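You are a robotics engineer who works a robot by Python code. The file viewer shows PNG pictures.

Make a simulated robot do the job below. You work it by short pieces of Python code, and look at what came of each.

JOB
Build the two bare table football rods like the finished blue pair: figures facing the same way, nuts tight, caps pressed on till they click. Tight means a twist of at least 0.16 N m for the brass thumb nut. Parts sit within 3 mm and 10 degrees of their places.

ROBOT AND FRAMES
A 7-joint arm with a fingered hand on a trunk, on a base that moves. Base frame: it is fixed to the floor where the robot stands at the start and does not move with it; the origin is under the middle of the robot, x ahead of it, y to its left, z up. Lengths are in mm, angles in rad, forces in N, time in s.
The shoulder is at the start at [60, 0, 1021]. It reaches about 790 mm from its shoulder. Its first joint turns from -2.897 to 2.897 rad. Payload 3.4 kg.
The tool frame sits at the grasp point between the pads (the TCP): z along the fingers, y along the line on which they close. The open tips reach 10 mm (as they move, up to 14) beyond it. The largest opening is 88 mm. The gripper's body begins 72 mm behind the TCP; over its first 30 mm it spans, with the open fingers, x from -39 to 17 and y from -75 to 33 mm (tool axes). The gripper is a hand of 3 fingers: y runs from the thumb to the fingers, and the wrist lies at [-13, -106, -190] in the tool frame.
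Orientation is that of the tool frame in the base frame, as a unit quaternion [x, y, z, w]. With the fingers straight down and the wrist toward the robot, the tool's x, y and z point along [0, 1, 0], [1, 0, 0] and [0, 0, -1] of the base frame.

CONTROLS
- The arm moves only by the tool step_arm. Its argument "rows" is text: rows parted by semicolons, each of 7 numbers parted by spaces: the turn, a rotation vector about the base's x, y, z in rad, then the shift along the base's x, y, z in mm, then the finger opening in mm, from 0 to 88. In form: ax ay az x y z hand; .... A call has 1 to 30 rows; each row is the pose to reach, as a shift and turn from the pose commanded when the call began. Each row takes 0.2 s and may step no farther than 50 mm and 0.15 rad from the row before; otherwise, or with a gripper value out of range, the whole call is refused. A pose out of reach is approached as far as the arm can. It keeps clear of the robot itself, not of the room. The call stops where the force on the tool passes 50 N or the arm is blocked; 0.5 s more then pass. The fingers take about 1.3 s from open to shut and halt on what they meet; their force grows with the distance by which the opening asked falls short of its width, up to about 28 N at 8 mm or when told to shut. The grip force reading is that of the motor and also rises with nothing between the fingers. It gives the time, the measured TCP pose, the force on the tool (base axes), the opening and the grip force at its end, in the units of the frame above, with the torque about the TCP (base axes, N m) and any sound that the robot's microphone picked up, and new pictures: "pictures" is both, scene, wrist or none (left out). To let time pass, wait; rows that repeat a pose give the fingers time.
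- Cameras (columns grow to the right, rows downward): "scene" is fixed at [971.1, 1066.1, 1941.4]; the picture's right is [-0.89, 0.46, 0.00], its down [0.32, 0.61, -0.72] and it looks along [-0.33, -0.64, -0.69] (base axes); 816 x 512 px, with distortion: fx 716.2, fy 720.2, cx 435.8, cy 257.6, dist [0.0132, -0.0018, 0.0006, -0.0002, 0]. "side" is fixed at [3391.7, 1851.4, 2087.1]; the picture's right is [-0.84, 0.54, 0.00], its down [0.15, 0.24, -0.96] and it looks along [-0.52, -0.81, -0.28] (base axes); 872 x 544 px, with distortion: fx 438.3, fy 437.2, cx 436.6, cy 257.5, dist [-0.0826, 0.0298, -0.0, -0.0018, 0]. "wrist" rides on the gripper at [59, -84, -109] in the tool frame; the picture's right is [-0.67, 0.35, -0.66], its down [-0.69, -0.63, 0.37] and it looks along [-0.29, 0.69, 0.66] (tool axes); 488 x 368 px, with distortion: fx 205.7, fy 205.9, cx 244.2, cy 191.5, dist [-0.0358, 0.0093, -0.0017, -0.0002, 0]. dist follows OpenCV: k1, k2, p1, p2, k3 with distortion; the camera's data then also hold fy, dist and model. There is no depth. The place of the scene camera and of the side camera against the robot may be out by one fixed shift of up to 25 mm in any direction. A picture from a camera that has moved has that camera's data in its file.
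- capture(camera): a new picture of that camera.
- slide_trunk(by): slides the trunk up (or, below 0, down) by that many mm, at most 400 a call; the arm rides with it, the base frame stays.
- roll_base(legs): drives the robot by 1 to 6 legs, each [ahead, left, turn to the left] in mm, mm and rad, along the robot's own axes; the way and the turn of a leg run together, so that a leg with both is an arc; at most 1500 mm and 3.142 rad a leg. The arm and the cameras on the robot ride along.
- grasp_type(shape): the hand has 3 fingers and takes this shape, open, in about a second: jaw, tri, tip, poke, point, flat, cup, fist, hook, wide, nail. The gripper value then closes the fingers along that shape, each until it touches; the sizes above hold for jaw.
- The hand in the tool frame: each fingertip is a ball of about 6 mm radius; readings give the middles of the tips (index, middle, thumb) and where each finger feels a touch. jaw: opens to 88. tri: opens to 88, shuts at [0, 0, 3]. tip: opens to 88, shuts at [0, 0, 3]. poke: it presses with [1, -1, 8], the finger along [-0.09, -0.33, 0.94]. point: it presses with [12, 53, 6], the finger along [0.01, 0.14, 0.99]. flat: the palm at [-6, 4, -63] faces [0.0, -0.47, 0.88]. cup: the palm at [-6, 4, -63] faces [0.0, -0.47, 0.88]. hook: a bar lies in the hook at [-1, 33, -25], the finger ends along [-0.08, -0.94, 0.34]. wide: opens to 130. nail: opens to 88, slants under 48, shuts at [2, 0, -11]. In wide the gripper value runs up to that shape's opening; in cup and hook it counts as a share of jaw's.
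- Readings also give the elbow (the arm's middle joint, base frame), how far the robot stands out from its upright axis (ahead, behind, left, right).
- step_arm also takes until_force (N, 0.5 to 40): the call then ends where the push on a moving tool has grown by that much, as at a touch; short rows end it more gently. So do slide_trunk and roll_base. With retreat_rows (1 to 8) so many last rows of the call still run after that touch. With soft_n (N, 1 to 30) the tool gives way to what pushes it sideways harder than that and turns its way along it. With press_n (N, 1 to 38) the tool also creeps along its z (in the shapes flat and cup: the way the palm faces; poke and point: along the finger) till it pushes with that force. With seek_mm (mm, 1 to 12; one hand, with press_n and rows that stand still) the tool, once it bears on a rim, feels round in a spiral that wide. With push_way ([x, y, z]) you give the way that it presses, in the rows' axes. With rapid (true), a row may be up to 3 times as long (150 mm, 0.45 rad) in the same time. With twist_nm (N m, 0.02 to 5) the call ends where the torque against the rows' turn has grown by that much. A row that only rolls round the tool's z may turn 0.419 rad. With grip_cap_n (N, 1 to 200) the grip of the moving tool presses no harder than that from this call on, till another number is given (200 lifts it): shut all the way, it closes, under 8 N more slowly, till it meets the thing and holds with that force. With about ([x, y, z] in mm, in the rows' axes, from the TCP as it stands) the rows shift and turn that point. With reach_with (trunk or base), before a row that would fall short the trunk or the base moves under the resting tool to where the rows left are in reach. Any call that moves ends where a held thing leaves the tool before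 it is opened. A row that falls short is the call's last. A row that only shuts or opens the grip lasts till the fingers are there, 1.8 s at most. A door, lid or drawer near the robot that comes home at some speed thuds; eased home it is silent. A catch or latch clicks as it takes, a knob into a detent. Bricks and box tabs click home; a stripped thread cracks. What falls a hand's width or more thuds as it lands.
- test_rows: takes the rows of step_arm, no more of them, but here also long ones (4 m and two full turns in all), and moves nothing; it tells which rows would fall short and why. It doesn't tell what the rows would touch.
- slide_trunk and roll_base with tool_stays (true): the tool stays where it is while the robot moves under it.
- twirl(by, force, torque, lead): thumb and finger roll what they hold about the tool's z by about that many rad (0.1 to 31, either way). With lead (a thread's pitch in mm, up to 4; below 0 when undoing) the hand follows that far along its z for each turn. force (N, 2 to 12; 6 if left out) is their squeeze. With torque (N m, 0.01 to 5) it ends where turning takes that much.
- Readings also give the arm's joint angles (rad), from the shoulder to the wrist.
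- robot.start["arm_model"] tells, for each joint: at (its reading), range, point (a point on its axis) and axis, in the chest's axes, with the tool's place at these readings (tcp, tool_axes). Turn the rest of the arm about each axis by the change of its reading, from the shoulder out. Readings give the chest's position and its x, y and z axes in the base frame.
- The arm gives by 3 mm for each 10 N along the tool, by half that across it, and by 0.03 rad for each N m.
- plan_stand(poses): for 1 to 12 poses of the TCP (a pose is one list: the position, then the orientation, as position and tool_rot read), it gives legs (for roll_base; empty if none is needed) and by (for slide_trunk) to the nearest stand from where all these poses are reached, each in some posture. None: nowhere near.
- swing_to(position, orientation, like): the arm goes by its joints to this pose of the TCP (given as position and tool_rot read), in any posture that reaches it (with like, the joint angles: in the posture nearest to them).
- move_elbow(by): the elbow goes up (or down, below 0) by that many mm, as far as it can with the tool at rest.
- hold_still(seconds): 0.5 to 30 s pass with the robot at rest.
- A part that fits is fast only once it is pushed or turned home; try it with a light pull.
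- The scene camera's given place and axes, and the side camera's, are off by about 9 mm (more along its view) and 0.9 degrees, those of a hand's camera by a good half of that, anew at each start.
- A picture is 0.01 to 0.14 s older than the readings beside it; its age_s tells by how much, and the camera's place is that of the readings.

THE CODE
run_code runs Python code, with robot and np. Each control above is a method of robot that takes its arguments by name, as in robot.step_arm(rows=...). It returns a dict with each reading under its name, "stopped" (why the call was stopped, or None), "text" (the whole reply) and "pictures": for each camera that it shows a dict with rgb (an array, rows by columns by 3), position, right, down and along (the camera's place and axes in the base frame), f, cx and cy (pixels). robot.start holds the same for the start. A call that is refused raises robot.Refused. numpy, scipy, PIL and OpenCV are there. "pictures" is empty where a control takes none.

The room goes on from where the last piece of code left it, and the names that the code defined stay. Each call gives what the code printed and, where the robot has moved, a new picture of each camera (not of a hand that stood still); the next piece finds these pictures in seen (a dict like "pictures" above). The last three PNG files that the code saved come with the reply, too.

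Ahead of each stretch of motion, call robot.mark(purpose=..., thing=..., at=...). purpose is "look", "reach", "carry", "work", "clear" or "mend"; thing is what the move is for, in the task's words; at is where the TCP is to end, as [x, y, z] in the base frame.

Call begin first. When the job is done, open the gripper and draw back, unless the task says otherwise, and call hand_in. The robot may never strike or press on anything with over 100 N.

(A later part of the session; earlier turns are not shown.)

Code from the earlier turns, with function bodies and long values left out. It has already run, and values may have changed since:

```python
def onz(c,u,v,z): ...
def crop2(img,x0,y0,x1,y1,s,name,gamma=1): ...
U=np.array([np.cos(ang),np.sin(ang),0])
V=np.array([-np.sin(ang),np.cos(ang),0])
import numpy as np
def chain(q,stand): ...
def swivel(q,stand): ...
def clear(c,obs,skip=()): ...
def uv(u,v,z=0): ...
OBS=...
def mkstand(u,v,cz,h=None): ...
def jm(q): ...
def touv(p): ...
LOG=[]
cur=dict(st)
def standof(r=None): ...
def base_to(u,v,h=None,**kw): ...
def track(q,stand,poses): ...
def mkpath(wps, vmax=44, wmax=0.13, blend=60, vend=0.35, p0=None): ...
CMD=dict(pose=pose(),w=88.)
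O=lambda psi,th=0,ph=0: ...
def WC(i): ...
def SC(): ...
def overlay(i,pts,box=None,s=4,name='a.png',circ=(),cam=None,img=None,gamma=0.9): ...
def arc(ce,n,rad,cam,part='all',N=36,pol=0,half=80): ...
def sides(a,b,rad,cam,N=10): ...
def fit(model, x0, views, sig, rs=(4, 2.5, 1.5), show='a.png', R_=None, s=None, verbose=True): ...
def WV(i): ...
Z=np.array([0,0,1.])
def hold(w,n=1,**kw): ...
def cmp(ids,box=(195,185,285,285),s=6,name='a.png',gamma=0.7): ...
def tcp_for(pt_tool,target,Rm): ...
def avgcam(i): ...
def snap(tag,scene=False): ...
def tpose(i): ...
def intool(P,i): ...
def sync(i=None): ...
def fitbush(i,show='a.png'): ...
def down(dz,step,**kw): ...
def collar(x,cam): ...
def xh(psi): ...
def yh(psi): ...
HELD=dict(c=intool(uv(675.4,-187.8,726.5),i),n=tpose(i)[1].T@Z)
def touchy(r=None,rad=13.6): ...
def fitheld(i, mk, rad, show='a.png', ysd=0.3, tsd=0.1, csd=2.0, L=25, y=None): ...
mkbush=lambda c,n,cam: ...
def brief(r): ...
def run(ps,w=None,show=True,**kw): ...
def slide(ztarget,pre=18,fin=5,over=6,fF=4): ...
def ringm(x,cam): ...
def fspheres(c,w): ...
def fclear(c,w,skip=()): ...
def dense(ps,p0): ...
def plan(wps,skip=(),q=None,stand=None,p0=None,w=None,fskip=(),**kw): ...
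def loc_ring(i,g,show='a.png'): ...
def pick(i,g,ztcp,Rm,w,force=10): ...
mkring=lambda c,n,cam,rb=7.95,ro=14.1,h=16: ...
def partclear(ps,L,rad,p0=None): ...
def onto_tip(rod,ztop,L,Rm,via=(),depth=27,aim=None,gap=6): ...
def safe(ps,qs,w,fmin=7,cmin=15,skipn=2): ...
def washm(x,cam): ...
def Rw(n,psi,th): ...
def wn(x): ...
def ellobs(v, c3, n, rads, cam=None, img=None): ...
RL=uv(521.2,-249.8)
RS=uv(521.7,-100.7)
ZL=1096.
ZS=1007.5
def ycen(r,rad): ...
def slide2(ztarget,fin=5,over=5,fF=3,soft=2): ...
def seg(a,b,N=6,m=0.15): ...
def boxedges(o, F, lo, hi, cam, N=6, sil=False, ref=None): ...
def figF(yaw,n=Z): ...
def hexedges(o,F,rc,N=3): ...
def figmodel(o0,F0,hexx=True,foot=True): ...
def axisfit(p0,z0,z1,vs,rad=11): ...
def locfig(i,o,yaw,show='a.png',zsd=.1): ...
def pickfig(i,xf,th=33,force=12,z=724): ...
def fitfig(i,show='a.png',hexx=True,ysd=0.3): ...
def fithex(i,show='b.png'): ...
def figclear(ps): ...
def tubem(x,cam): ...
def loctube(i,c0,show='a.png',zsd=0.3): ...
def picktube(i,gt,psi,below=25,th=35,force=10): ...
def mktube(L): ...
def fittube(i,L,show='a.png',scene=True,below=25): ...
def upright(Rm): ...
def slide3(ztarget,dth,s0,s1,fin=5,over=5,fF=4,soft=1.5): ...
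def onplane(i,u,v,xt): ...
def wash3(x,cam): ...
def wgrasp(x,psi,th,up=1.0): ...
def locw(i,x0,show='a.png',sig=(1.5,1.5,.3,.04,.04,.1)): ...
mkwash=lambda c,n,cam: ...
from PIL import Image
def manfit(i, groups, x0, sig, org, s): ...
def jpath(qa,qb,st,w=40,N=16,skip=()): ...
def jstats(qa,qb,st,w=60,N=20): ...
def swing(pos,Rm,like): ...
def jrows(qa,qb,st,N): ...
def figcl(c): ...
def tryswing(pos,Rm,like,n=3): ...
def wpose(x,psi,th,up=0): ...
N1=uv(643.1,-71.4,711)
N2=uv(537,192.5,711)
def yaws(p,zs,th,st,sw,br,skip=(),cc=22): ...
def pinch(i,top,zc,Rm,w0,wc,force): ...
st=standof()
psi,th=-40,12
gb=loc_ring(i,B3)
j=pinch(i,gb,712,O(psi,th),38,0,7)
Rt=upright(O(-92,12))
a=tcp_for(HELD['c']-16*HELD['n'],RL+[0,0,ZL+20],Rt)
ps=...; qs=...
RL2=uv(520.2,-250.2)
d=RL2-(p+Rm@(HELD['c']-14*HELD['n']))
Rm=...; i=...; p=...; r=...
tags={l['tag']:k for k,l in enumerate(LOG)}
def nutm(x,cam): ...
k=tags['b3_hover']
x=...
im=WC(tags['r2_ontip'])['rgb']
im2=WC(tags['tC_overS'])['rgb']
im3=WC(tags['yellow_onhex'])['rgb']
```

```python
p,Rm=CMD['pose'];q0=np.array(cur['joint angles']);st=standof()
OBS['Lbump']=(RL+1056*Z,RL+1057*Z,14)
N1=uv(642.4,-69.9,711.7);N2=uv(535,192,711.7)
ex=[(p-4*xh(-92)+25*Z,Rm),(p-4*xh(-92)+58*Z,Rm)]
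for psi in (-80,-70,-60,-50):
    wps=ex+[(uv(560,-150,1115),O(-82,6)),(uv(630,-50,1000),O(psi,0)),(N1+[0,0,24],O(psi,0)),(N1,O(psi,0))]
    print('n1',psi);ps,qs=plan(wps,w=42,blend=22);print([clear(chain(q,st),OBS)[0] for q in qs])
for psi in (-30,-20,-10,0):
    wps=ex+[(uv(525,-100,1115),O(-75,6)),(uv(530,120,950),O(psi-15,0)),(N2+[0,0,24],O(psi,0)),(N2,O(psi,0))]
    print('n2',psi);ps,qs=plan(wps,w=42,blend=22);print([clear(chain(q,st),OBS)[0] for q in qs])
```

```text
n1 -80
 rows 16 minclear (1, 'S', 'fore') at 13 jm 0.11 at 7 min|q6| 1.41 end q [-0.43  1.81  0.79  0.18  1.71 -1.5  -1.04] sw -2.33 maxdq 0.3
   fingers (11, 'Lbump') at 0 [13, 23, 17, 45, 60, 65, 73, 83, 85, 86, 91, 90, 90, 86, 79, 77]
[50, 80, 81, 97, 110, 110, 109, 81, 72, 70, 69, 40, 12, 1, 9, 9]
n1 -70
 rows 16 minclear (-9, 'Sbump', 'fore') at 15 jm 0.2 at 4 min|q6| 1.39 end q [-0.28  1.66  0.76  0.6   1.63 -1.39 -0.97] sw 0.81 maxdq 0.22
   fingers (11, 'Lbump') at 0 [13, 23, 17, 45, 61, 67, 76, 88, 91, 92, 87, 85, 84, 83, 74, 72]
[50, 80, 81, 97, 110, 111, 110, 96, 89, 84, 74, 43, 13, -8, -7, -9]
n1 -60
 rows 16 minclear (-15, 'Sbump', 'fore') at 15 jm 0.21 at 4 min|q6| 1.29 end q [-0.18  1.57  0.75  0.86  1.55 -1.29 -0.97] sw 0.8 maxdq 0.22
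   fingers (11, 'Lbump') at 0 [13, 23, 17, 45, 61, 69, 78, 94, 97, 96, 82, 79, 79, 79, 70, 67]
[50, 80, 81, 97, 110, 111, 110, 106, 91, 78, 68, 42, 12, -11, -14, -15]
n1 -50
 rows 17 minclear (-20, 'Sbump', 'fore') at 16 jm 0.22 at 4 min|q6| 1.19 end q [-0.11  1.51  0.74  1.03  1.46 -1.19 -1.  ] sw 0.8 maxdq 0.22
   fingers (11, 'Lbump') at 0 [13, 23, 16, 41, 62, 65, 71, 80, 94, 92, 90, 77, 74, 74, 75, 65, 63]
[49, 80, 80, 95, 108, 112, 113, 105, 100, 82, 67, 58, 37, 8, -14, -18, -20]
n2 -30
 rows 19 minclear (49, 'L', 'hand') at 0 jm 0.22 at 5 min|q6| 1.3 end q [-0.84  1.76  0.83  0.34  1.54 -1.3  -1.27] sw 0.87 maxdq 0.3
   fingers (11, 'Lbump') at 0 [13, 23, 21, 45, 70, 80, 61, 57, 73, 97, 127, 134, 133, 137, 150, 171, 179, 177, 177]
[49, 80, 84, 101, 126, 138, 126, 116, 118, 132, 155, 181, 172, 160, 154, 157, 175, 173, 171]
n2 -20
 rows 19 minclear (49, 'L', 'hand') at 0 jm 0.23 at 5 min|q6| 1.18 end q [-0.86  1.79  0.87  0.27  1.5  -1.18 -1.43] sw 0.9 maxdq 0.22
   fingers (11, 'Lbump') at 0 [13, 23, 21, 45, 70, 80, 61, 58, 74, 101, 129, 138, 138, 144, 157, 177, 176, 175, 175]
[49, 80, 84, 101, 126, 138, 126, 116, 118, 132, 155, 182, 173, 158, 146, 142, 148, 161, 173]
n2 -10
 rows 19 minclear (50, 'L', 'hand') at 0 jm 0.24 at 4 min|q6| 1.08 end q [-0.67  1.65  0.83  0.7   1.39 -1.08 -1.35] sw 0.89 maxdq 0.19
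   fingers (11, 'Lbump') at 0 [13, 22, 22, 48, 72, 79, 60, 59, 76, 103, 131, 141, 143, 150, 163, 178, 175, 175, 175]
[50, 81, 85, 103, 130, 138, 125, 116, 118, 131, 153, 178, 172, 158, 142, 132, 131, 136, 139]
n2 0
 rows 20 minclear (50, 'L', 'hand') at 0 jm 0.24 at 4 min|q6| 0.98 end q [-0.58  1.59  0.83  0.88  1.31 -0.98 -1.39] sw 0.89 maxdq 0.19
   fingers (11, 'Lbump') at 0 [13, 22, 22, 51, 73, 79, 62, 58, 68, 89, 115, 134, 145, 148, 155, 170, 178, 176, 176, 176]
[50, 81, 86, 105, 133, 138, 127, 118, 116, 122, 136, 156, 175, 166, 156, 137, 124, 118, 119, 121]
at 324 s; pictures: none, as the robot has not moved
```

```python
psE=mkpath(ex,p0=CMD['pose'],blend=22);qE=track(q0,st,psE)[-1]
def leg(wps,q,p0,s_,name,skip=()):
    ps=mkpath(wps,p0=p0,blend=25);qs=track(q,s_,ps);cl=[clear(chain(x,s_),OBS,skip) for x in qs];k=int(np.argmin([c[0] for c in cl]))
    print('   ',name,len(ps),cl[k],'jm',round(min(jm(x) for x in qs),2),'q',qs[-1].round(2),'sw',round(swivel(qs[-1],s_),2));return qs[-1],ps[-1]
for u,v in [(70,-100),(70,-40),(100,-40),(100,20),(70,20)]:
    s_=mkstand(u,v,st[3]);c=chain(qE,s_);print(u,v,touv(c['p']))
    for first in ('L',):
        q,pp=leg([(uv(630,-50,1000),O(-85,0)),(N1+[0,0,24],O(-82,0)),(N1,O(-82,0))],qE,(c['p'],c['R']),s_,'n1')
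        q,pp=leg([(N1+[0,0,24],O(-82,0)),(uv(630,-50,1000),O(-85,0)),(uv(560,-170,1135),O(-90,0)),(RL+1125*Z,O(-90,0)),(RL+1076*Z,O(-90,0))],q,pp,s_,'L',('L',))
        leg([(RL+1076*Z,O(-125,0))],q,pp,s_,'L turn',('L',))
        q,pp=leg([(RL+1125*Z,O(-90,0)),(uv(525,-100,1115),O(-80,0)),(uv(530,120,950),O(-65,0)),(N2+[0,0,24],O(-55,0)),(N2,O(-55,0))],q,pp,s_,'n2',('L',))
        q,pp=leg([(N2+[0,0,24],O(-55,0)),(uv(530,120,950),O(-65,0)),(uv(525,-40,1045),O(-75,0)),(RS+1035*Z,O(-80,0)),(RS+986*Z,O(-80,0))],q,pp,s_,'S',('S',))
        leg([(RS+986*Z,O(-115,0))],q,pp,s_,'S turn',('S',))
```

```text
70 -100 [ 517.6 -112.4 1125.8]
    n1 13 (3, 'S', 'fore') jm 0.29 q [ 0.1   1.5   0.69  1.01  1.64 -1.32 -0.79] sw 0.74
    L 16 (7, 'S', 'fore') jm 0.25 q [ 1.1   0.32  1.15  1.74  2.18 -1.41 -1.3 ] sw 0.33
    L turn 7 (61, 'Lbump', 'hand') jm 0.15 q [ 0.79  0.57  0.95  1.41  2.21 -1.85 -0.82] sw 0.5
    n2 18 (84, 'Lbump', 'hand') jm 0.35 q [-0.44  1.51  0.75  1.04  1.62 -1.39 -0.71] sw 0.81
    S 14 (50, 'Lfig2', 'hand') jm 0.36 q [ 0.68  0.5   1.13  1.92  2.06 -1.43 -0.88] sw 0.46
    S turn 7 (50, 'Lfig2', 'hand') jm 0.27 q [ 0.48  0.68  0.96  1.61  2.24 -1.74 -0.47] sw 0.56
70 -40 [ 517.6  -52.4 1125.8]
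    n1 12 (17, 'S', 'fore') jm 0.37 q [ 0.24  1.45  0.67  1.11  1.6  -1.24 -0.82] sw 0.71
    L 16 (21, 'S', 'fore') jm 0.35 q [ 1.17  0.37  1.09  1.68  2.14 -1.35 -1.41] sw 0.36
    L turn 7 (61, 'Lbump', 'hand') jm 0.2 q [ 0.86  0.61  0.91  1.34  2.15 -1.81 -0.96] sw 0.51
    n2 18 (84, 'Lbump', 'hand') jm 0.46 q [-0.25  1.39  0.72  1.35  1.56 -1.31 -0.61] sw 0.77
    S 14 (50, 'Lfig2', 'hand') jm 0.47 q [ 0.86  0.43  1.12  1.97  2.05 -1.3  -1.01] sw 0.4
    S turn 7 (50, 'Lfig2', 'hand') jm 0.34 q [ 0.63  0.63  0.95  1.67  2.2  -1.67 -0.6 ] sw 0.51
100 -40 [ 547.6  -52.4 1125.8]
    n1 12 (10, 'S', 'fore') jm 0.41 q [ 0.29  1.37  0.65  1.32  1.57 -1.22 -0.7 ] sw 0.69
    L 16 (19, 'S', 'fore') jm 0.41 q [ 1.34  0.21  1.15  1.82  2.26 -1.24 -1.47] sw 0.21
    L turn 7 (61, 'Lbump', 'hand') jm 0.27 q [ 0.99  0.5   0.97  1.51  2.21 -1.74 -0.95] sw 0.44
    n2 18 (84, 'Lbump', 'hand') jm -0.31 q [ 1.86 -1.31  2.51  1.47  3.17 -0.7  -1.2 ] sw -0.67
    S 14 (50, 'Lfig2', 'hand') jm -0.3 q [ 1.84 -0.34  1.86  2.1   2.74 -0.89 -1.45] sw -0.34
    S turn 7 (50, 'Lfig2', 'hand') jm -0.23 q [ 2.13 -0.62  2.    1.82  3.09 -1.27 -1.23] sw -0.58
100 20 [ 547.6    7.6 1125.8]
    n1 12 (26, 'S', 'fore') jm 0.49 q [ 0.41  1.34  0.63  1.36  1.53 -1.15 -0.76] sw 0.66
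    L 16 (34, 'S', 'fore') jm 0.5 q [ 1.35  0.31  1.07  1.72  2.17 -1.21 -1.56] sw 0.31
    L turn 7 (61, 'Lbump', 'hand') jm 0.31 q [ 1.02  0.56  0.89  1.39  2.14 -1.7  -1.08] sw 0.46
    n2 18 (84, 'Lbump', 'hand') jm -0.26 q [ 1.9  -1.24  2.5   1.68  3.12 -0.52 -1.23] sw -0.67
    S 14 (50, 'Lfig2', 'hand') jm -0.25 q [ 2.03 -0.31  1.87  2.11  2.69 -0.79 -1.56] sw -0.31
    S turn 7 (50, 'Lfig2', 'hand') jm -0.18 q [ 2.28 -0.6   2.01  1.82  3.04 -1.18 -1.32] sw -0.56
70 20 [ 517.6    7.6 1125.8]
    n1 13 (32, 'S', 'fore') jm 0.45 q [ 0.36  1.42  0.64  1.15  1.56 -1.17 -0.88] sw 0.69
    L 16 (37, 'S', 'fore') jm 0.43 q [ 1.21  0.45  1.03  1.58  2.08 -1.3  -1.53] sw 0.42
    L turn 7 (61, 'Lbump', 'hand') jm 0.24 q [ 0.9   0.67  0.85  1.21  2.08 -1.77 -1.1 ] sw 0.53
    n2 18 (84, 'Lbump', 'hand') jm 0.57 q [-0.09  1.31  0.69  1.57  1.48 -1.25 -0.55] sw 0.74
    S 14 (50, 'Lfig2', 'hand') jm 0.58 q [ 1.01  0.4   1.09  1.98  2.02 -1.19 -1.14] sw 0.37
    S turn 7 (50, 'Lfig2', 'hand') jm 0.41 q [ 0.76  0.61  0.92  1.67  2.15 -1.6  -0.72] sw 0.49
at 324 s; pictures: none, as the robot has not moved
```

```python
ps,qs=plan(ex,w=40,blend=22);safe(ps,qs,40)
print([(clear(chain(qs[-1],s_),OBS)[0],fclear(chain(qs[-1],s_),40)[0]) for s_ in [mkstand(70,v,st[3]) for v in np.linspace(-240,20,8)]])
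robot.mark(purpose='clear',thing='rubber bumper',at=[float(x) for x in ex[1][0]])
r=hold(40);i=snap('b3_released');cmp([i-1,i],name='b.png')
r=run(ps,w=40)
robot.mark(purpose='reach',thing='brass thumb nut',at=[float(x) for x in N2])
r=base_to(70,20);sync();st=standof();print(touv(np.r_[st[:2],0]))
ps,qs=plan([(uv(530,140,960),O(-68,0)),(N2+[0,0,26],O(-60,0))],w=42,blend=40);print([clear(chain(q,st),OBS)[0] for q in qs])
```

```text
rows 3 minclear (47, 'L', 'hand') at 0 jm 0.47 at 2 min|q6| 1.41 end q [ 0.9   0.06  1.22  1.76  2.39 -1.46 -1.02] sw 0.07 maxdq 0.08
   fingers (10, 'Lbump') at 0 [12, 18, 27]
[(82, 26), (85, 20), (99, 39), (121, 68), (148, 87), (169, 106), (179, 114), (193, 130)]
t 325.8 uv [ 517.9 -250.8 1067.7] F [0.3, 0.4, 0.3] w 39.5 0.1 q [ 0.82  0.2   1.18  1.89  2.26 -1.39 -0.83] sw 0.2 cz 1081.0 
t 327.6 uv [ 514.2 -251.1 1124.3] F [-0.1, -1.0, 0.2] w 39.5 0.1 q [ 0.88  0.07  1.2   1.77  2.38 -1.46 -1.01] sw 0.08 cz 1081.0 
t 329.5 stop None uv [ 511.9    4.1 1124. ] F [-0.6, 0.0, 0.4] w 39.8 0.2 q [ 0.88  0.07  1.2   1.77  2.39 -1.46 -1.01] sw 0.08 cz 1081.2
[66.3 18.1  0. ]
 rows 12 minclear (171, 'S', 'hand') at 2 jm 0.49 at 4 min|q6| 1.31 end q [-0.08  1.26  0.73  1.55  1.57 -1.31 -0.55] sw 0.74 maxdq 0.15
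   fingers (117, 'S') at 1 [121, 117, 125, 139, 152, 147, 140, 140, 151, 170, 187, 189]
[182, 172, 171, 178, 192, 197, 182, 174, 174, 183, 192, 188]
at 330 s; pictures: scene, wrist, side, b.png
```

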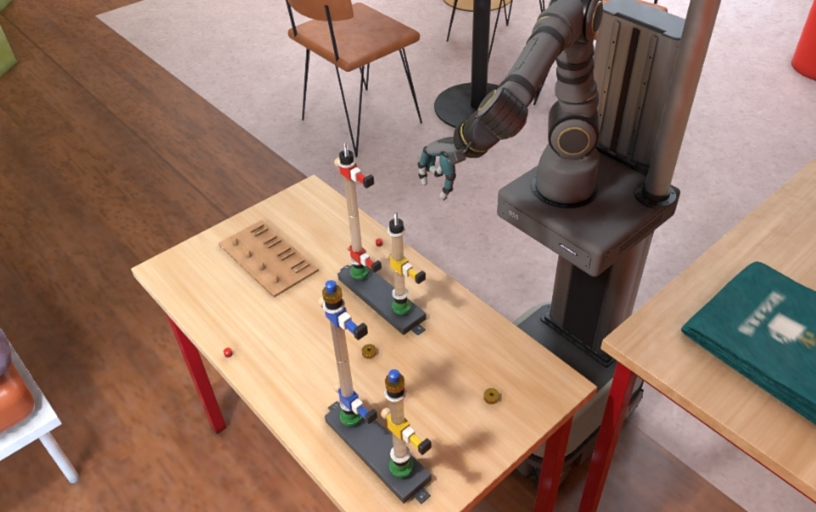

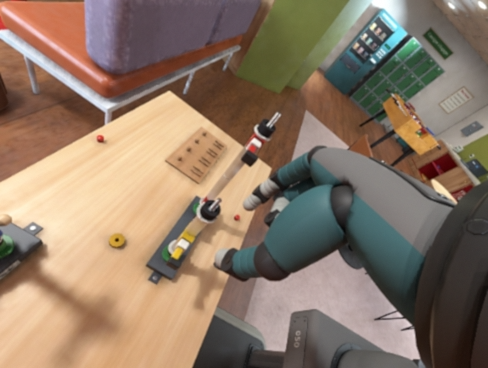

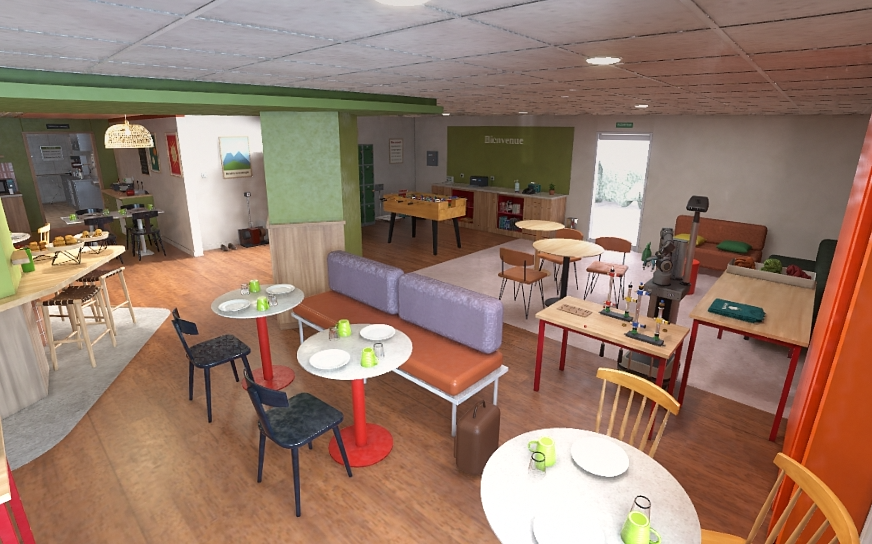

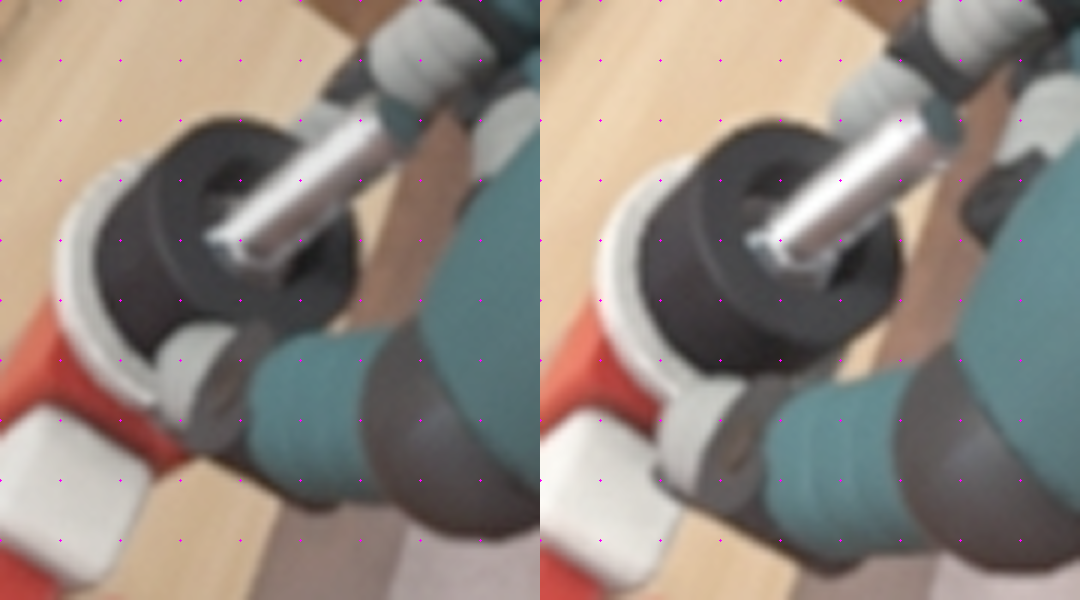

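```python
print([touv(onz(SC(),u,v,740)) for u,v in ((604,345),(816,160),(816,470))])
safe(ps,qs,42,cmin=25)
r=run(ps,w=42)
i=snap('n2_hover',scene=True)
def locnut(i,c0,show='a.png'):
    x,_=fit(nutm,np.r_[c0[:2],712.2,4.1,15.6,11.5],[WV(i)],[2.5,2.5,.15,.3,.3,.6],show=show);print(touv(x[:3]),x[3:].round(2),'tcp',touv(tpose(i)[0]));return x[:3]
gn=locnut(i,N2)
```

```text
[array([287.3, 284.4, 740. ]), array([-667.4,  289. ,  740. ]), array([244.8, 725.6, 740. ])]
t 332.8 uv [536.3 191.5 737.3] F [1.0, 0.6, 0.7] w 41.2 0.0 q [-0.1   1.26  0.71  1.53  1.59 -1.3  -0.56] sw 0.72 cz 1081.4 
 fit rms [0.25] sd [0.17 0.19 0.15 0.13 0.17 0.46]
[533.5 193.  712.2] [ 3.99 15.71 11.6 ] tcp [536.2 191.5 738.4]
at 333 s; pictures: scene, wrist, side, a.png
```

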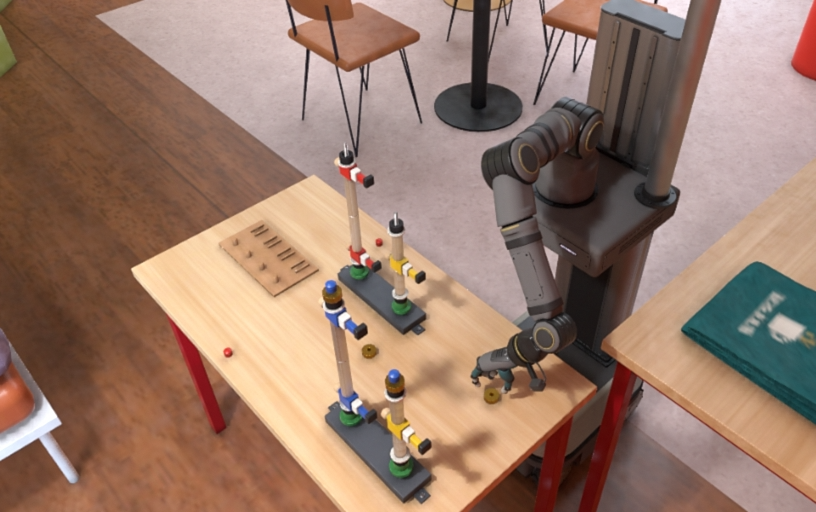

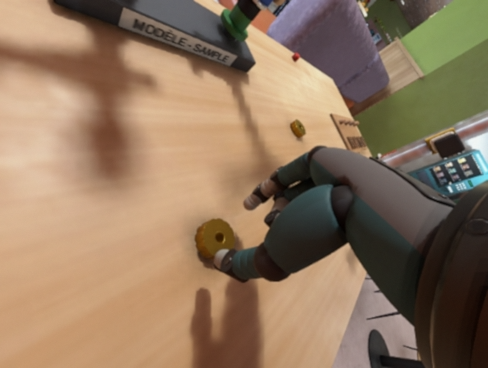

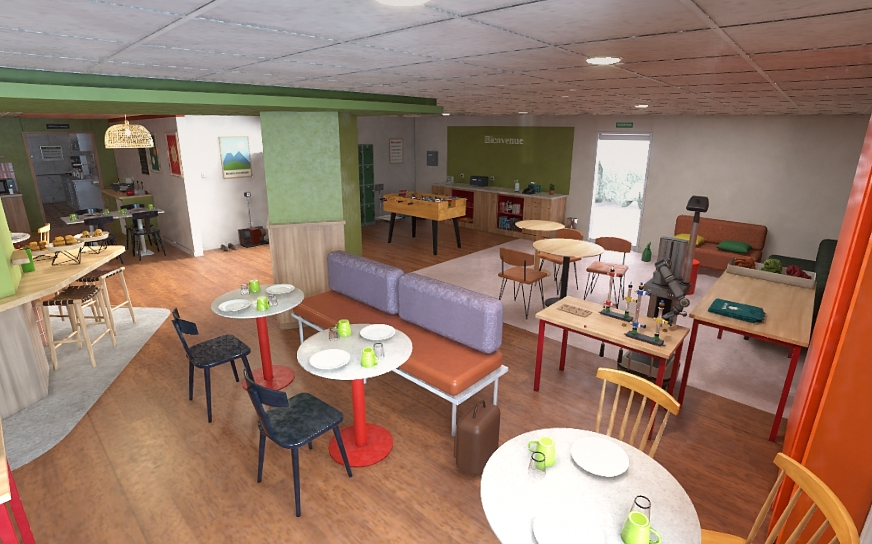

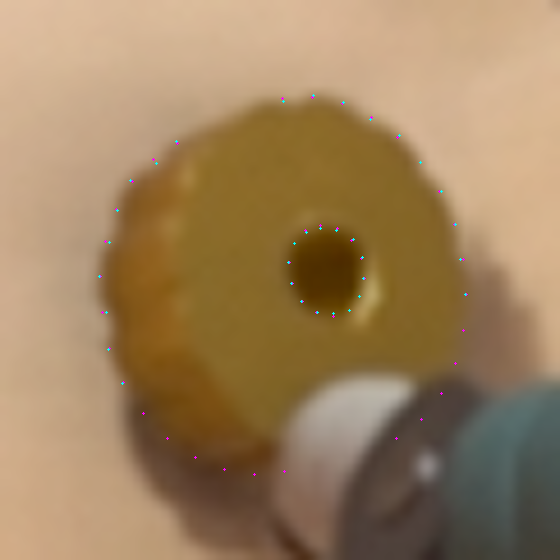

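```python
sync(i);Rm=O(-60,0);g=np.r_[gn[:2],709.2]-Rm@[0.2,-0.6,3]
r=run(mkpath([(g,Rm)],vmax=12,p0=CMD['pose']),w=42);brief(r)
i=snap('n2_down');gn=locnut(i,gn);print(intool(gn,i))
```

```text
t 334.1 uv [533.9 192.6 712.8] F [0.2, -0.5, 0.0] w 41.2 0.1 q [-0.13  1.32  0.68  1.49  1.56 -1.27 -0.54] sw 0.72 cz 1081.5 
   stop: - | sound: [] tips [[-0.5, 26.0, 3.5], [-6.5, -2.9, -39.7], [-0.3, -26.9, 2.7]] touch None
 fit rms [0.18] sd [0.14 0.21 0.15 0.11 0.17 0.4 ]
[533.9 193.1 712.2] [ 3.93 15.73 11.58] tcp [533.7 192.2 712.6]
[ 0.65475298 -0.64641035  0.40664053]
at 334 s; pictures: scene, wrist, side, a.png
```

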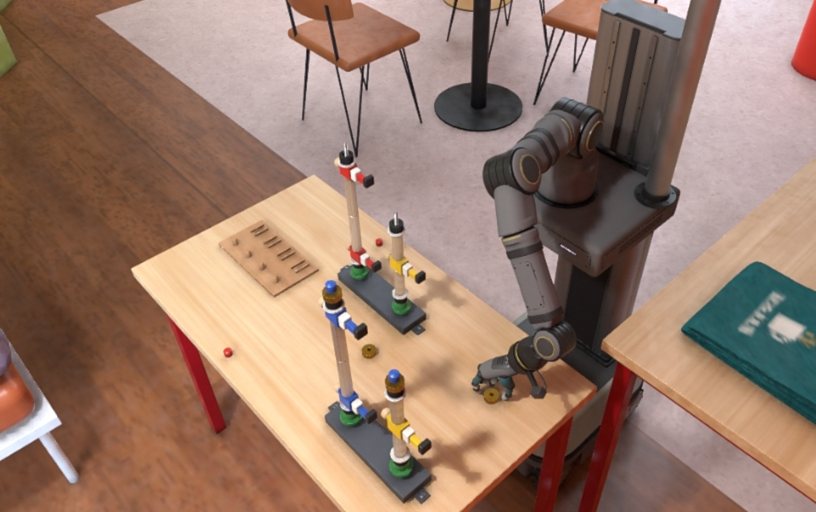

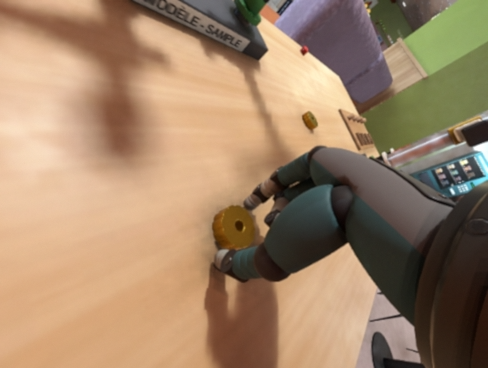

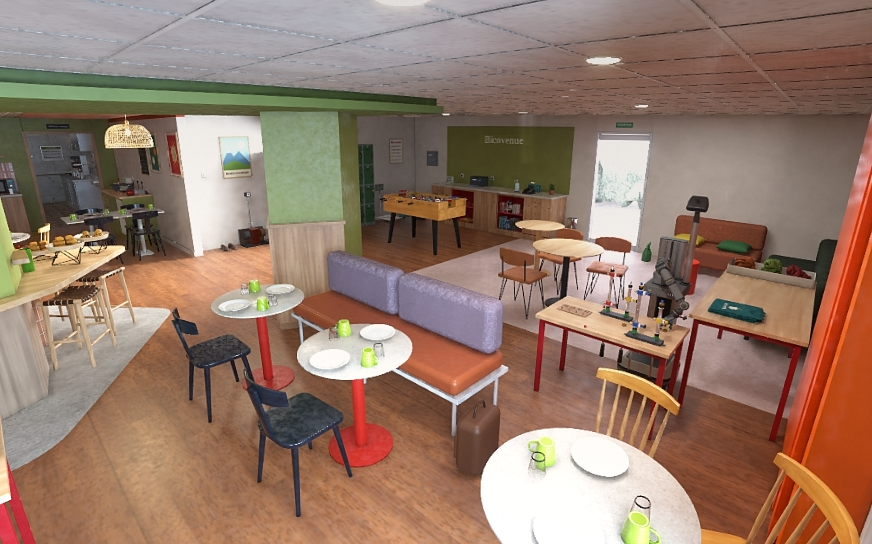

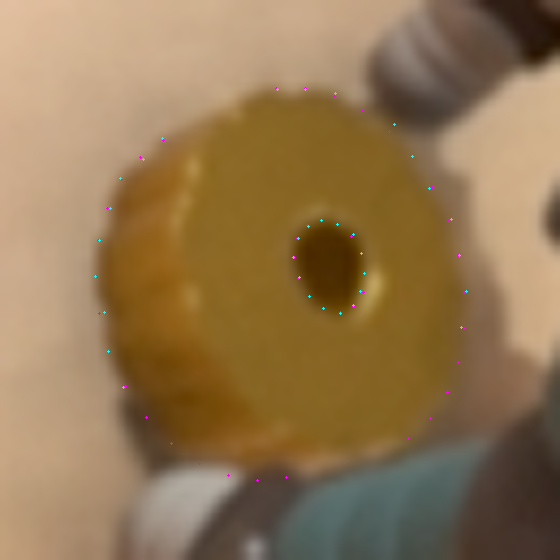

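```python
p0,R0=CMD['pose']
r=run([(p0-1.2*Z+0.5*xh(-60),R0)],w=0,grip_cap_n=8)
if r['finger_force']<5: r=hold(0)
brief(r)
def mknut(c,n,cam,rb=3.95,ro=15.7,h=11.6):
    return [arc(c,n,ro,cam,'far',N=30,half=85),arc(c-n*h,n,ro,cam,'near',N=30,half=80),arc(c,n,rb,cam,N=14)]+sides(c-n*2,c-n*(h-2),ro,cam,N=3)
j=snap('n2_pinch');HELD.clear();HELD.update(c=intool(gn,j),n=tpose(j)[1].T@Z)
fitheld(j,mknut,15.7,L=11.6)
```

```text
t 334.9 uv [535.4 193.1 710.9] F [0.7, 0.1, 0.6] w 27.1 4.8 q [-0.13  1.33  0.68  1.48  1.56 -1.27 -0.54] sw 0.72 cz 1081.5 
t 335.7 uv [535.3 193.4 710.7] F [-0.2, -0.1, -0.1] w 26.2 7.8 q [-0.13  1.33  0.68  1.48  1.56 -1.27 -0.54] sw 0.72 cz 1081.5 
   stop: - | sound: [] tips [[-0.8, 17.7, 2.0], [-6.9, -3.2, -45.0], [-0.2, -21.3, 1.7]] touch [[-0.4, 14.4, 3.1], None, [0.1, -16.1, 2.6]]
ytouch -0.85 top [533.5 193.5 710.9] bottom [533.9 193.3 699.3] tool [-0.62 -0.86 -0.37] lean [-1.2 -1.5] tcp [534.5 193.  710.5]
at 336 s; pictures: scene, wrist, side, a.png
```

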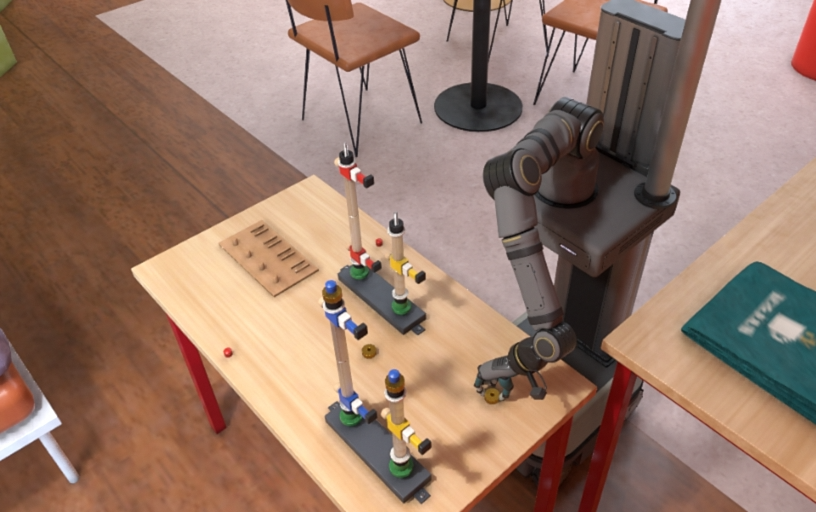

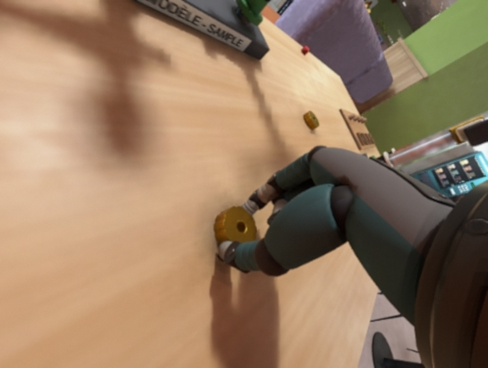

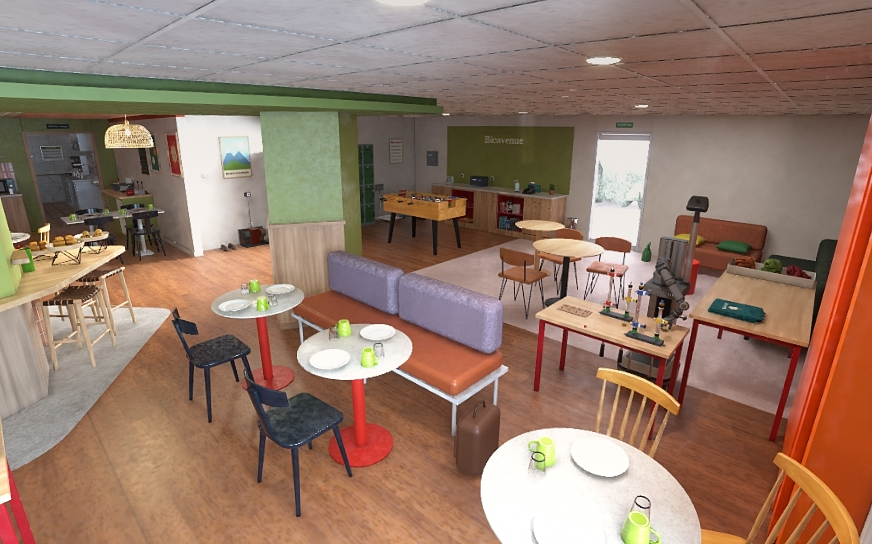

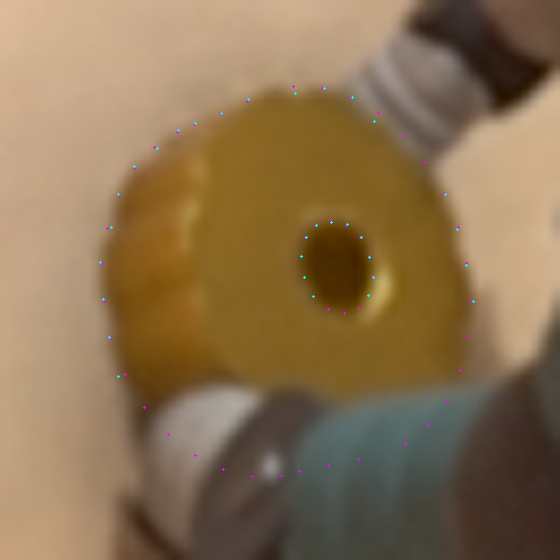

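```python
HELD['n']=np.array([0,0,-1.]);p,Rm=CMD['pose']
Rt=O(-72,0);a=tcp_for(HELD['c']-11.6*HELD['n'],RS+[0,0,ZS+14],Rt)
ps,qs=plan([(p+[0,0,25],Rm),(uv(530,110,950),O(-66,0)),(uv(524,-40,1050),Rt),(a+[0,0,14]+12*V,Rt),(a,Rt)],w=28,blend=25);print([clear(chain(q,st),OBS)[0] for q in qs]);partclear(ps,11.6,16)
safe(ps,qs,28,cmin=25)
robot.mark(purpose='carry',thing='brass thumb nut',at=[float(x) for x in RS+[0,0,ZS+11]])
r=run(ps);brief(r)
i=snap('n2_overS',scene=True);fitheld(i,mknut,15.7,L=11.6)
overlay(i,[RS+[0,0,z] for z in (ZS,1000,990,980)],box=(175,190,275,290),s=8,name='b.png')
```

```text
rows 13 minclear (75, 'Lfig2', 'hand') at 12 jm 0.61 at 12 min|q6| 1.09 end q [ 1.12  0.22  1.14  1.96  2.19 -1.09 -1.42] sw 0.22 maxdq 0.16
   fingers (20, 'S') at 12 [192, 171, 145, 127, 121, 125, 121, 92, 65, 46, 32, 26, 20]
[191, 178, 163, 157, 160, 172, 152, 125, 107, 102, 96, 88, 75]
   part [217, 209, 181, 161, 145, 137, 125, 118, 87, 57, 30, 22, 11] min 11
t 338.9 uv [ 523.2 -100.3 1034.8] F [-0.2, -0.6, -1.0] w 26.1 7.8 q [ 1.15  0.24  1.18  1.95  2.17 -1.1  -1.42] sw 0.24 cz 1080.9 
   stop: - | sound: [] tips [[-0.8, 17.7, 2.0], [-7.2, -2.2, -49.6], [-0.2, -21.3, 1.7]] touch [[0.7, 14.4, 2.2], None, [0.5, -17.0, 1.2]]
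ytouch -1.3 top [ 522.5  -99.8 1035.6] bottom [ 522.6  -99.8 1024. ] tool [-0.15 -1.29 -0.79] lean [-0.5 -0.3] tcp [ 523.1 -101.  1034.8]
at 339 s; pictures: scene, wrist, side, a.png, b.png
```

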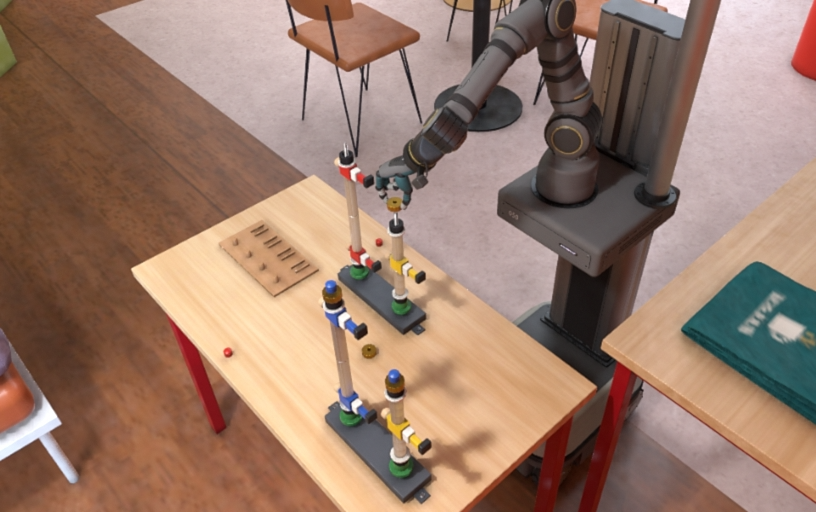

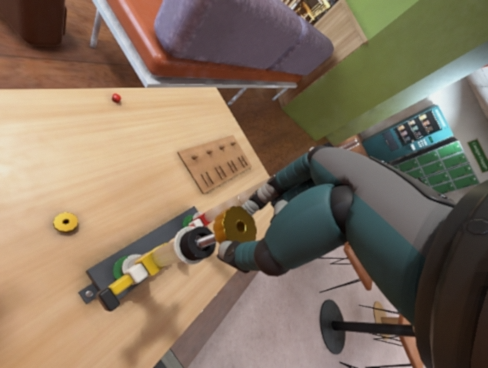

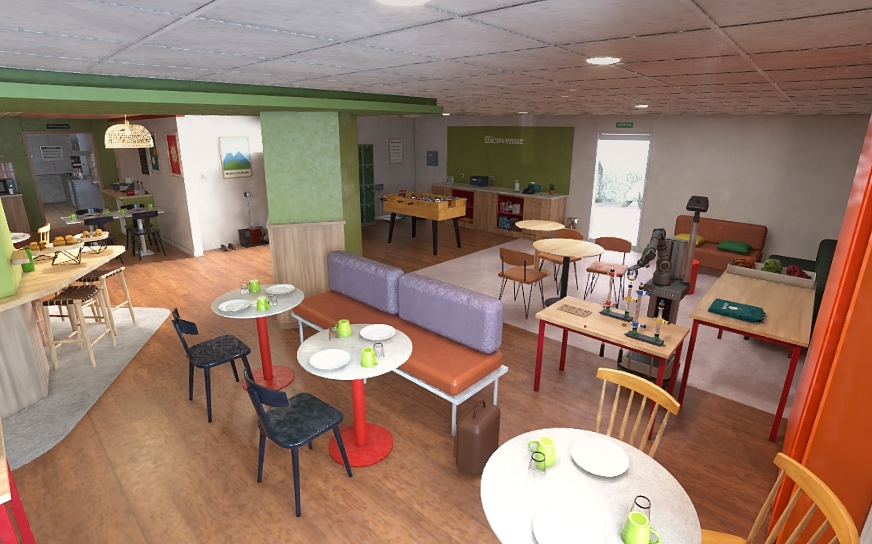

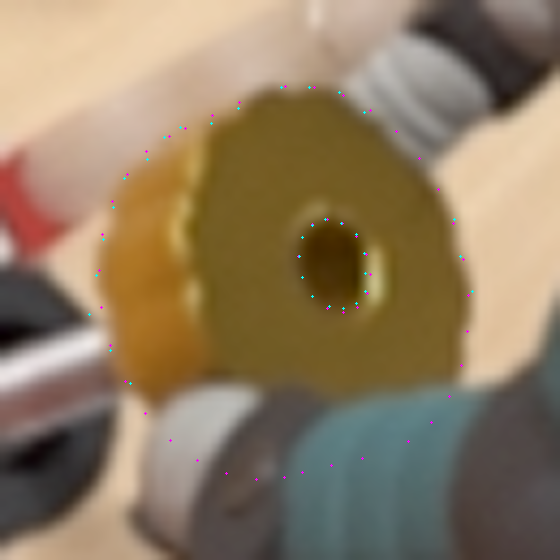

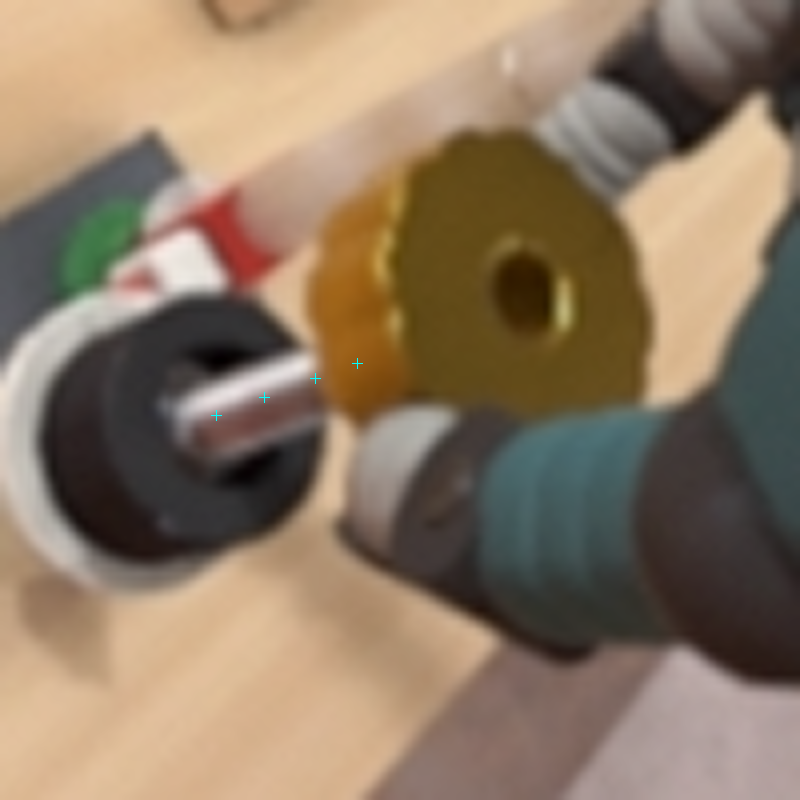

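```python
def stackm(x,cam):
    c=x[:3];b=np.r_[x[3:5],0];w=np.r_[x[5:7],0]
    return [arc(c+b,Z,14.1,cam,'far',N=30,half=85),arc(c+b-Z*16,Z,14.1,cam,'near',N=24,half=75),arc(c+w-Z*19,Z,18,cam,'near',N=24,half=70)]+sides(c+b-Z*2,c+b-Z*14,14.1,cam,N=4)+sides(c+Z*5,c+Z*17,x[7],cam,N=8)
def fitstack(i,rod,zt,zsd,show='a.png',views=None):
    x,_=fit(stackm,np.r_[rod[:2],zt,0,0,0,0,4.0],views or [WV(i)],[2,2,zsd,.35,.35,.35,.35,.2],show=show);print('axis',touv(x[:3]),x[3:].round(2));return x
for zt,zsd in ((978,0.1),(979.5,0.1),(979,3)):xs=fitstack(i,RS,zt,zsd)
print(touv(tpose(i)[0]+tpose(i)[1]@HELD['c']))
crop2(LOG[i]['s']['rgb'],370,180,420,250,12,'b.png')
```

```text
fit rms [0.6] sd [0.12 0.33 0.1  0.19 0.3  0.34 0.3  0.11]
axis [ 520.6 -101.9  978. ] [ 0.27  0.08  0.23 -0.16  4.14]
 fit rms [0.38] sd [0.12 0.33 0.1  0.17 0.3  0.34 0.3  0.11]
axis [ 520.8 -101.2  979.5] [ 0.36  0.1   0.23 -0.15  4.11]
 fit rms [0.24] sd [0.12 0.59 0.94 0.16 0.31 0.34 0.31 0.11]
axis [ 521.2 -100.   982. ] [ 0.38  0.12  0.23 -0.13  4.07]
[ 522.5  -99.8 1035.6]
at 339 s; pictures: a.png, b.png
```

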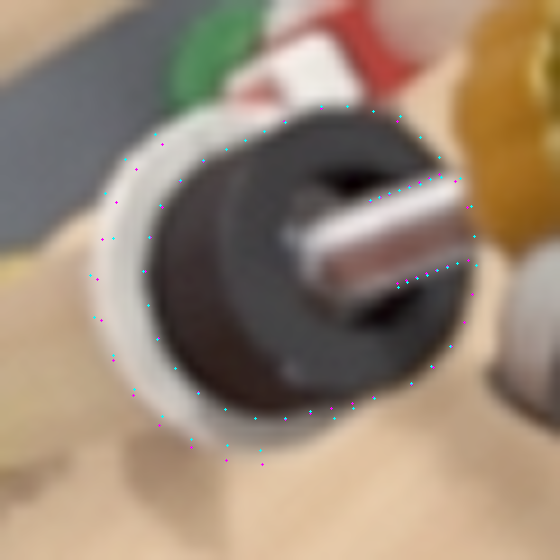

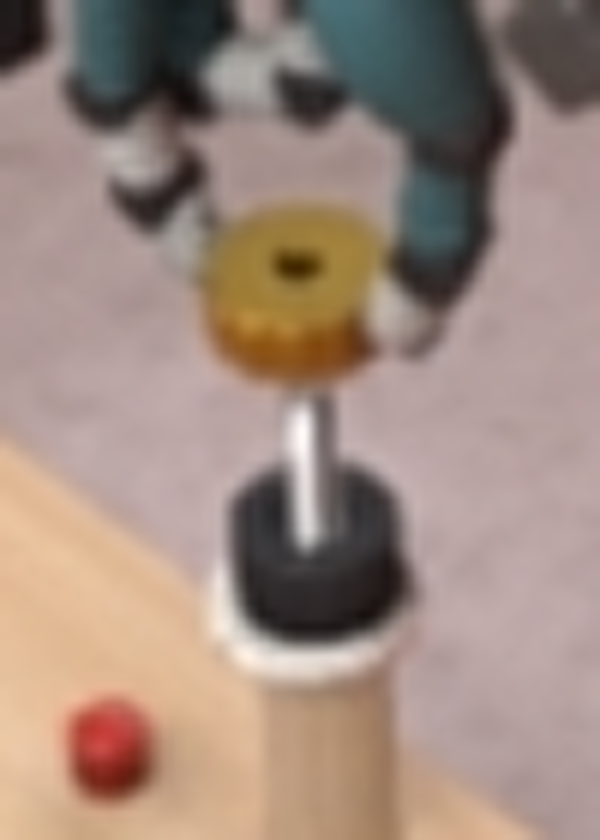

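```python
RS2=uv(521.0,-100.6)
sync(i);p0,R0=CMD['pose'];p,Rm=tpose(i)
d=RS2-(p+Rm@HELD['c']);d[2]=0;print(d@U,d@V)
r=run([(p0+d-5*Z,R0),(p0+d-10*Z,R0)]);brief(r)
i=snap('n2_near',scene=True);fitheld(i,mknut,15.7,L=11.6,ysd=0.6);xs=fitstack(i,RS2,980,0.5,show='b.png');xs=fitstack(i,RS2,980,3,show='b.png')
```

```text
-1.5067750878265862 -0.7898645746353365
t 339.8 uv [ 521.9  -99.9 1023.8] F [0.7, 0.8, -0.8] w 26.1 7.8 q [ 1.13  0.26  1.17  1.97  2.14 -1.09 -1.38] sw 0.25 cz 1080.9 
   stop: - | sound: [] tips [[-0.8, 17.7, 2.0], [-7.2, -2.2, -49.6], [-0.2, -21.3, 1.7]] touch [[0.2, 13.7, 3.2], None, [-0.4, -17.3, 2.0]]
ytouch -1.8 top [ 521.   -99.  1024.7] bottom [ 520.5  -98.8 1013.1] tool [ 0.06 -1.77 -1.37] lean [2.  1.8] tcp [ 521.5 -100.7 1023.3]
 fit rms [0.46] sd [0.18 0.42 0.48 0.2  0.32 0.34 0.32 0.15]
axis [ 520.8 -100.5  980.1] [ 0.42  0.1   0.22 -0.11  4.04]
 fit rms [0.33] sd [0.18 0.79 1.4  0.2  0.32 0.34 0.32 0.14]
axis [521.  -99.5 981.9] [ 0.4   0.04  0.24 -0.02  4.05]
at 340 s; pictures: scene, wrist, side, a.png, b.png
```

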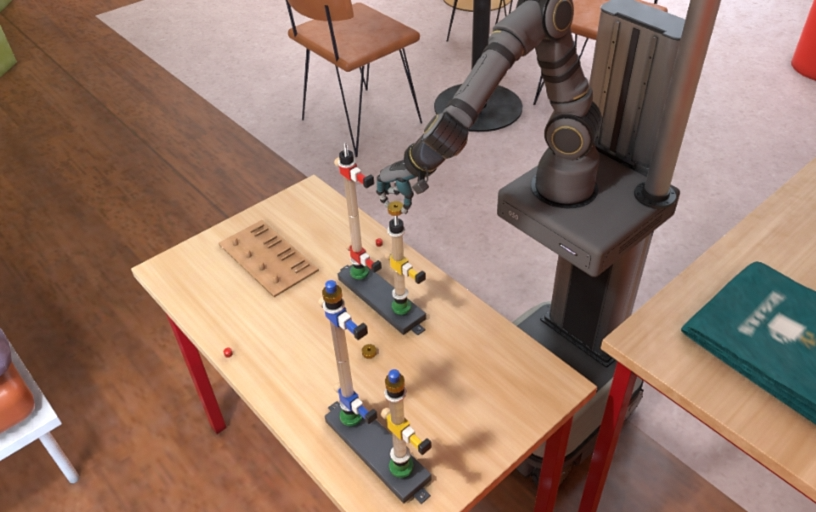

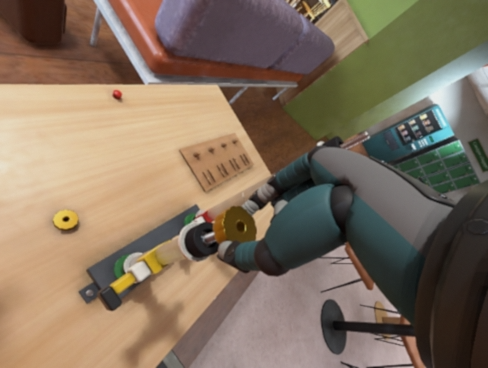

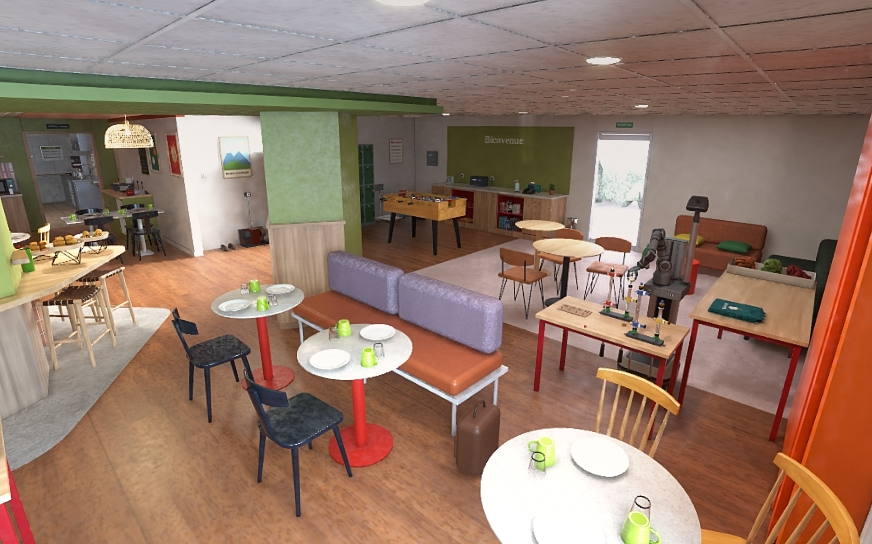

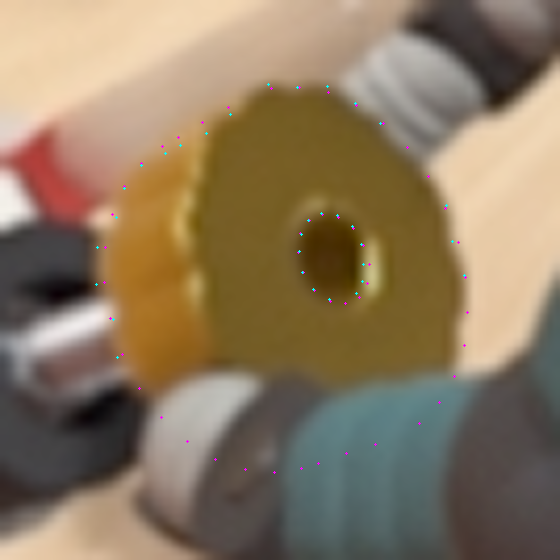

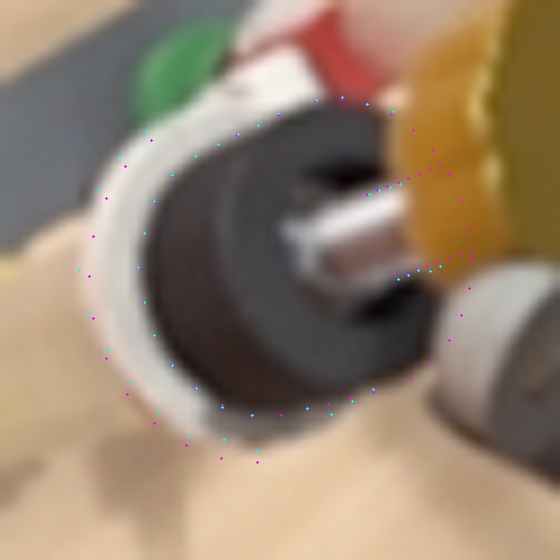

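```python
HELD['c']=np.array([-0.15,-1.3,-0.8]);HELD['n']=np.array([0,0,-1.])
p0,R0=CMD['pose']
r=run([(p0-0.8*V-k*Z,R0) for k in (2,4,6,8,10,12)],until_force=2.5,soft_n=1);brief(r);print(r['wrist_torque'])
i=snap('n2_touch',scene=True);fitheld(i,mknut,15.7,L=11.6,y=-1.3,ysd=0.6);xs=fitstack(i,RS2,980,0.5,show='b.png')
crop2(LOG[i]['s']['rgb'],370,185,420,245,12,'c.png')
```

```text
t 341.5 uv [ 520.4 -100.5 1011.6] F [0.4, -0.1, -0.7] w 26.1 7.7 q [ 1.1   0.28  1.14  2.    2.11 -1.08 -1.34] sw 0.27 cz 1080.9 
   stop: - | sound: [] tips [[-0.8, 17.7, 2.0], [-7.2, -2.2, -49.6], [-0.2, -21.3, 1.7]] touch [[0.0, 13.4, 3.2], None, [-0.6, -16.6, 1.8]]
[0.02, 0.0, 0.01]
ytouch -1.3 top [ 520.3 -100.1 1011.7] bottom [ 520.1  -99.9 1000.1] tool [-0.05 -1.3  -0.75] lean [1.1 1.1] tcp [ 520.8 -101.3 1010.9]
 fit rms [0.23] sd [0.27 0.38 0.47 0.27 0.28 0.27 0.28 0.2 ]
axis [ 521.7 -100.2  980. ] [-0.53  0.13  0.43 -0.12  4.04]
at 342 s; pictures: scene, wrist, side, a.png, b.png, c.png
```

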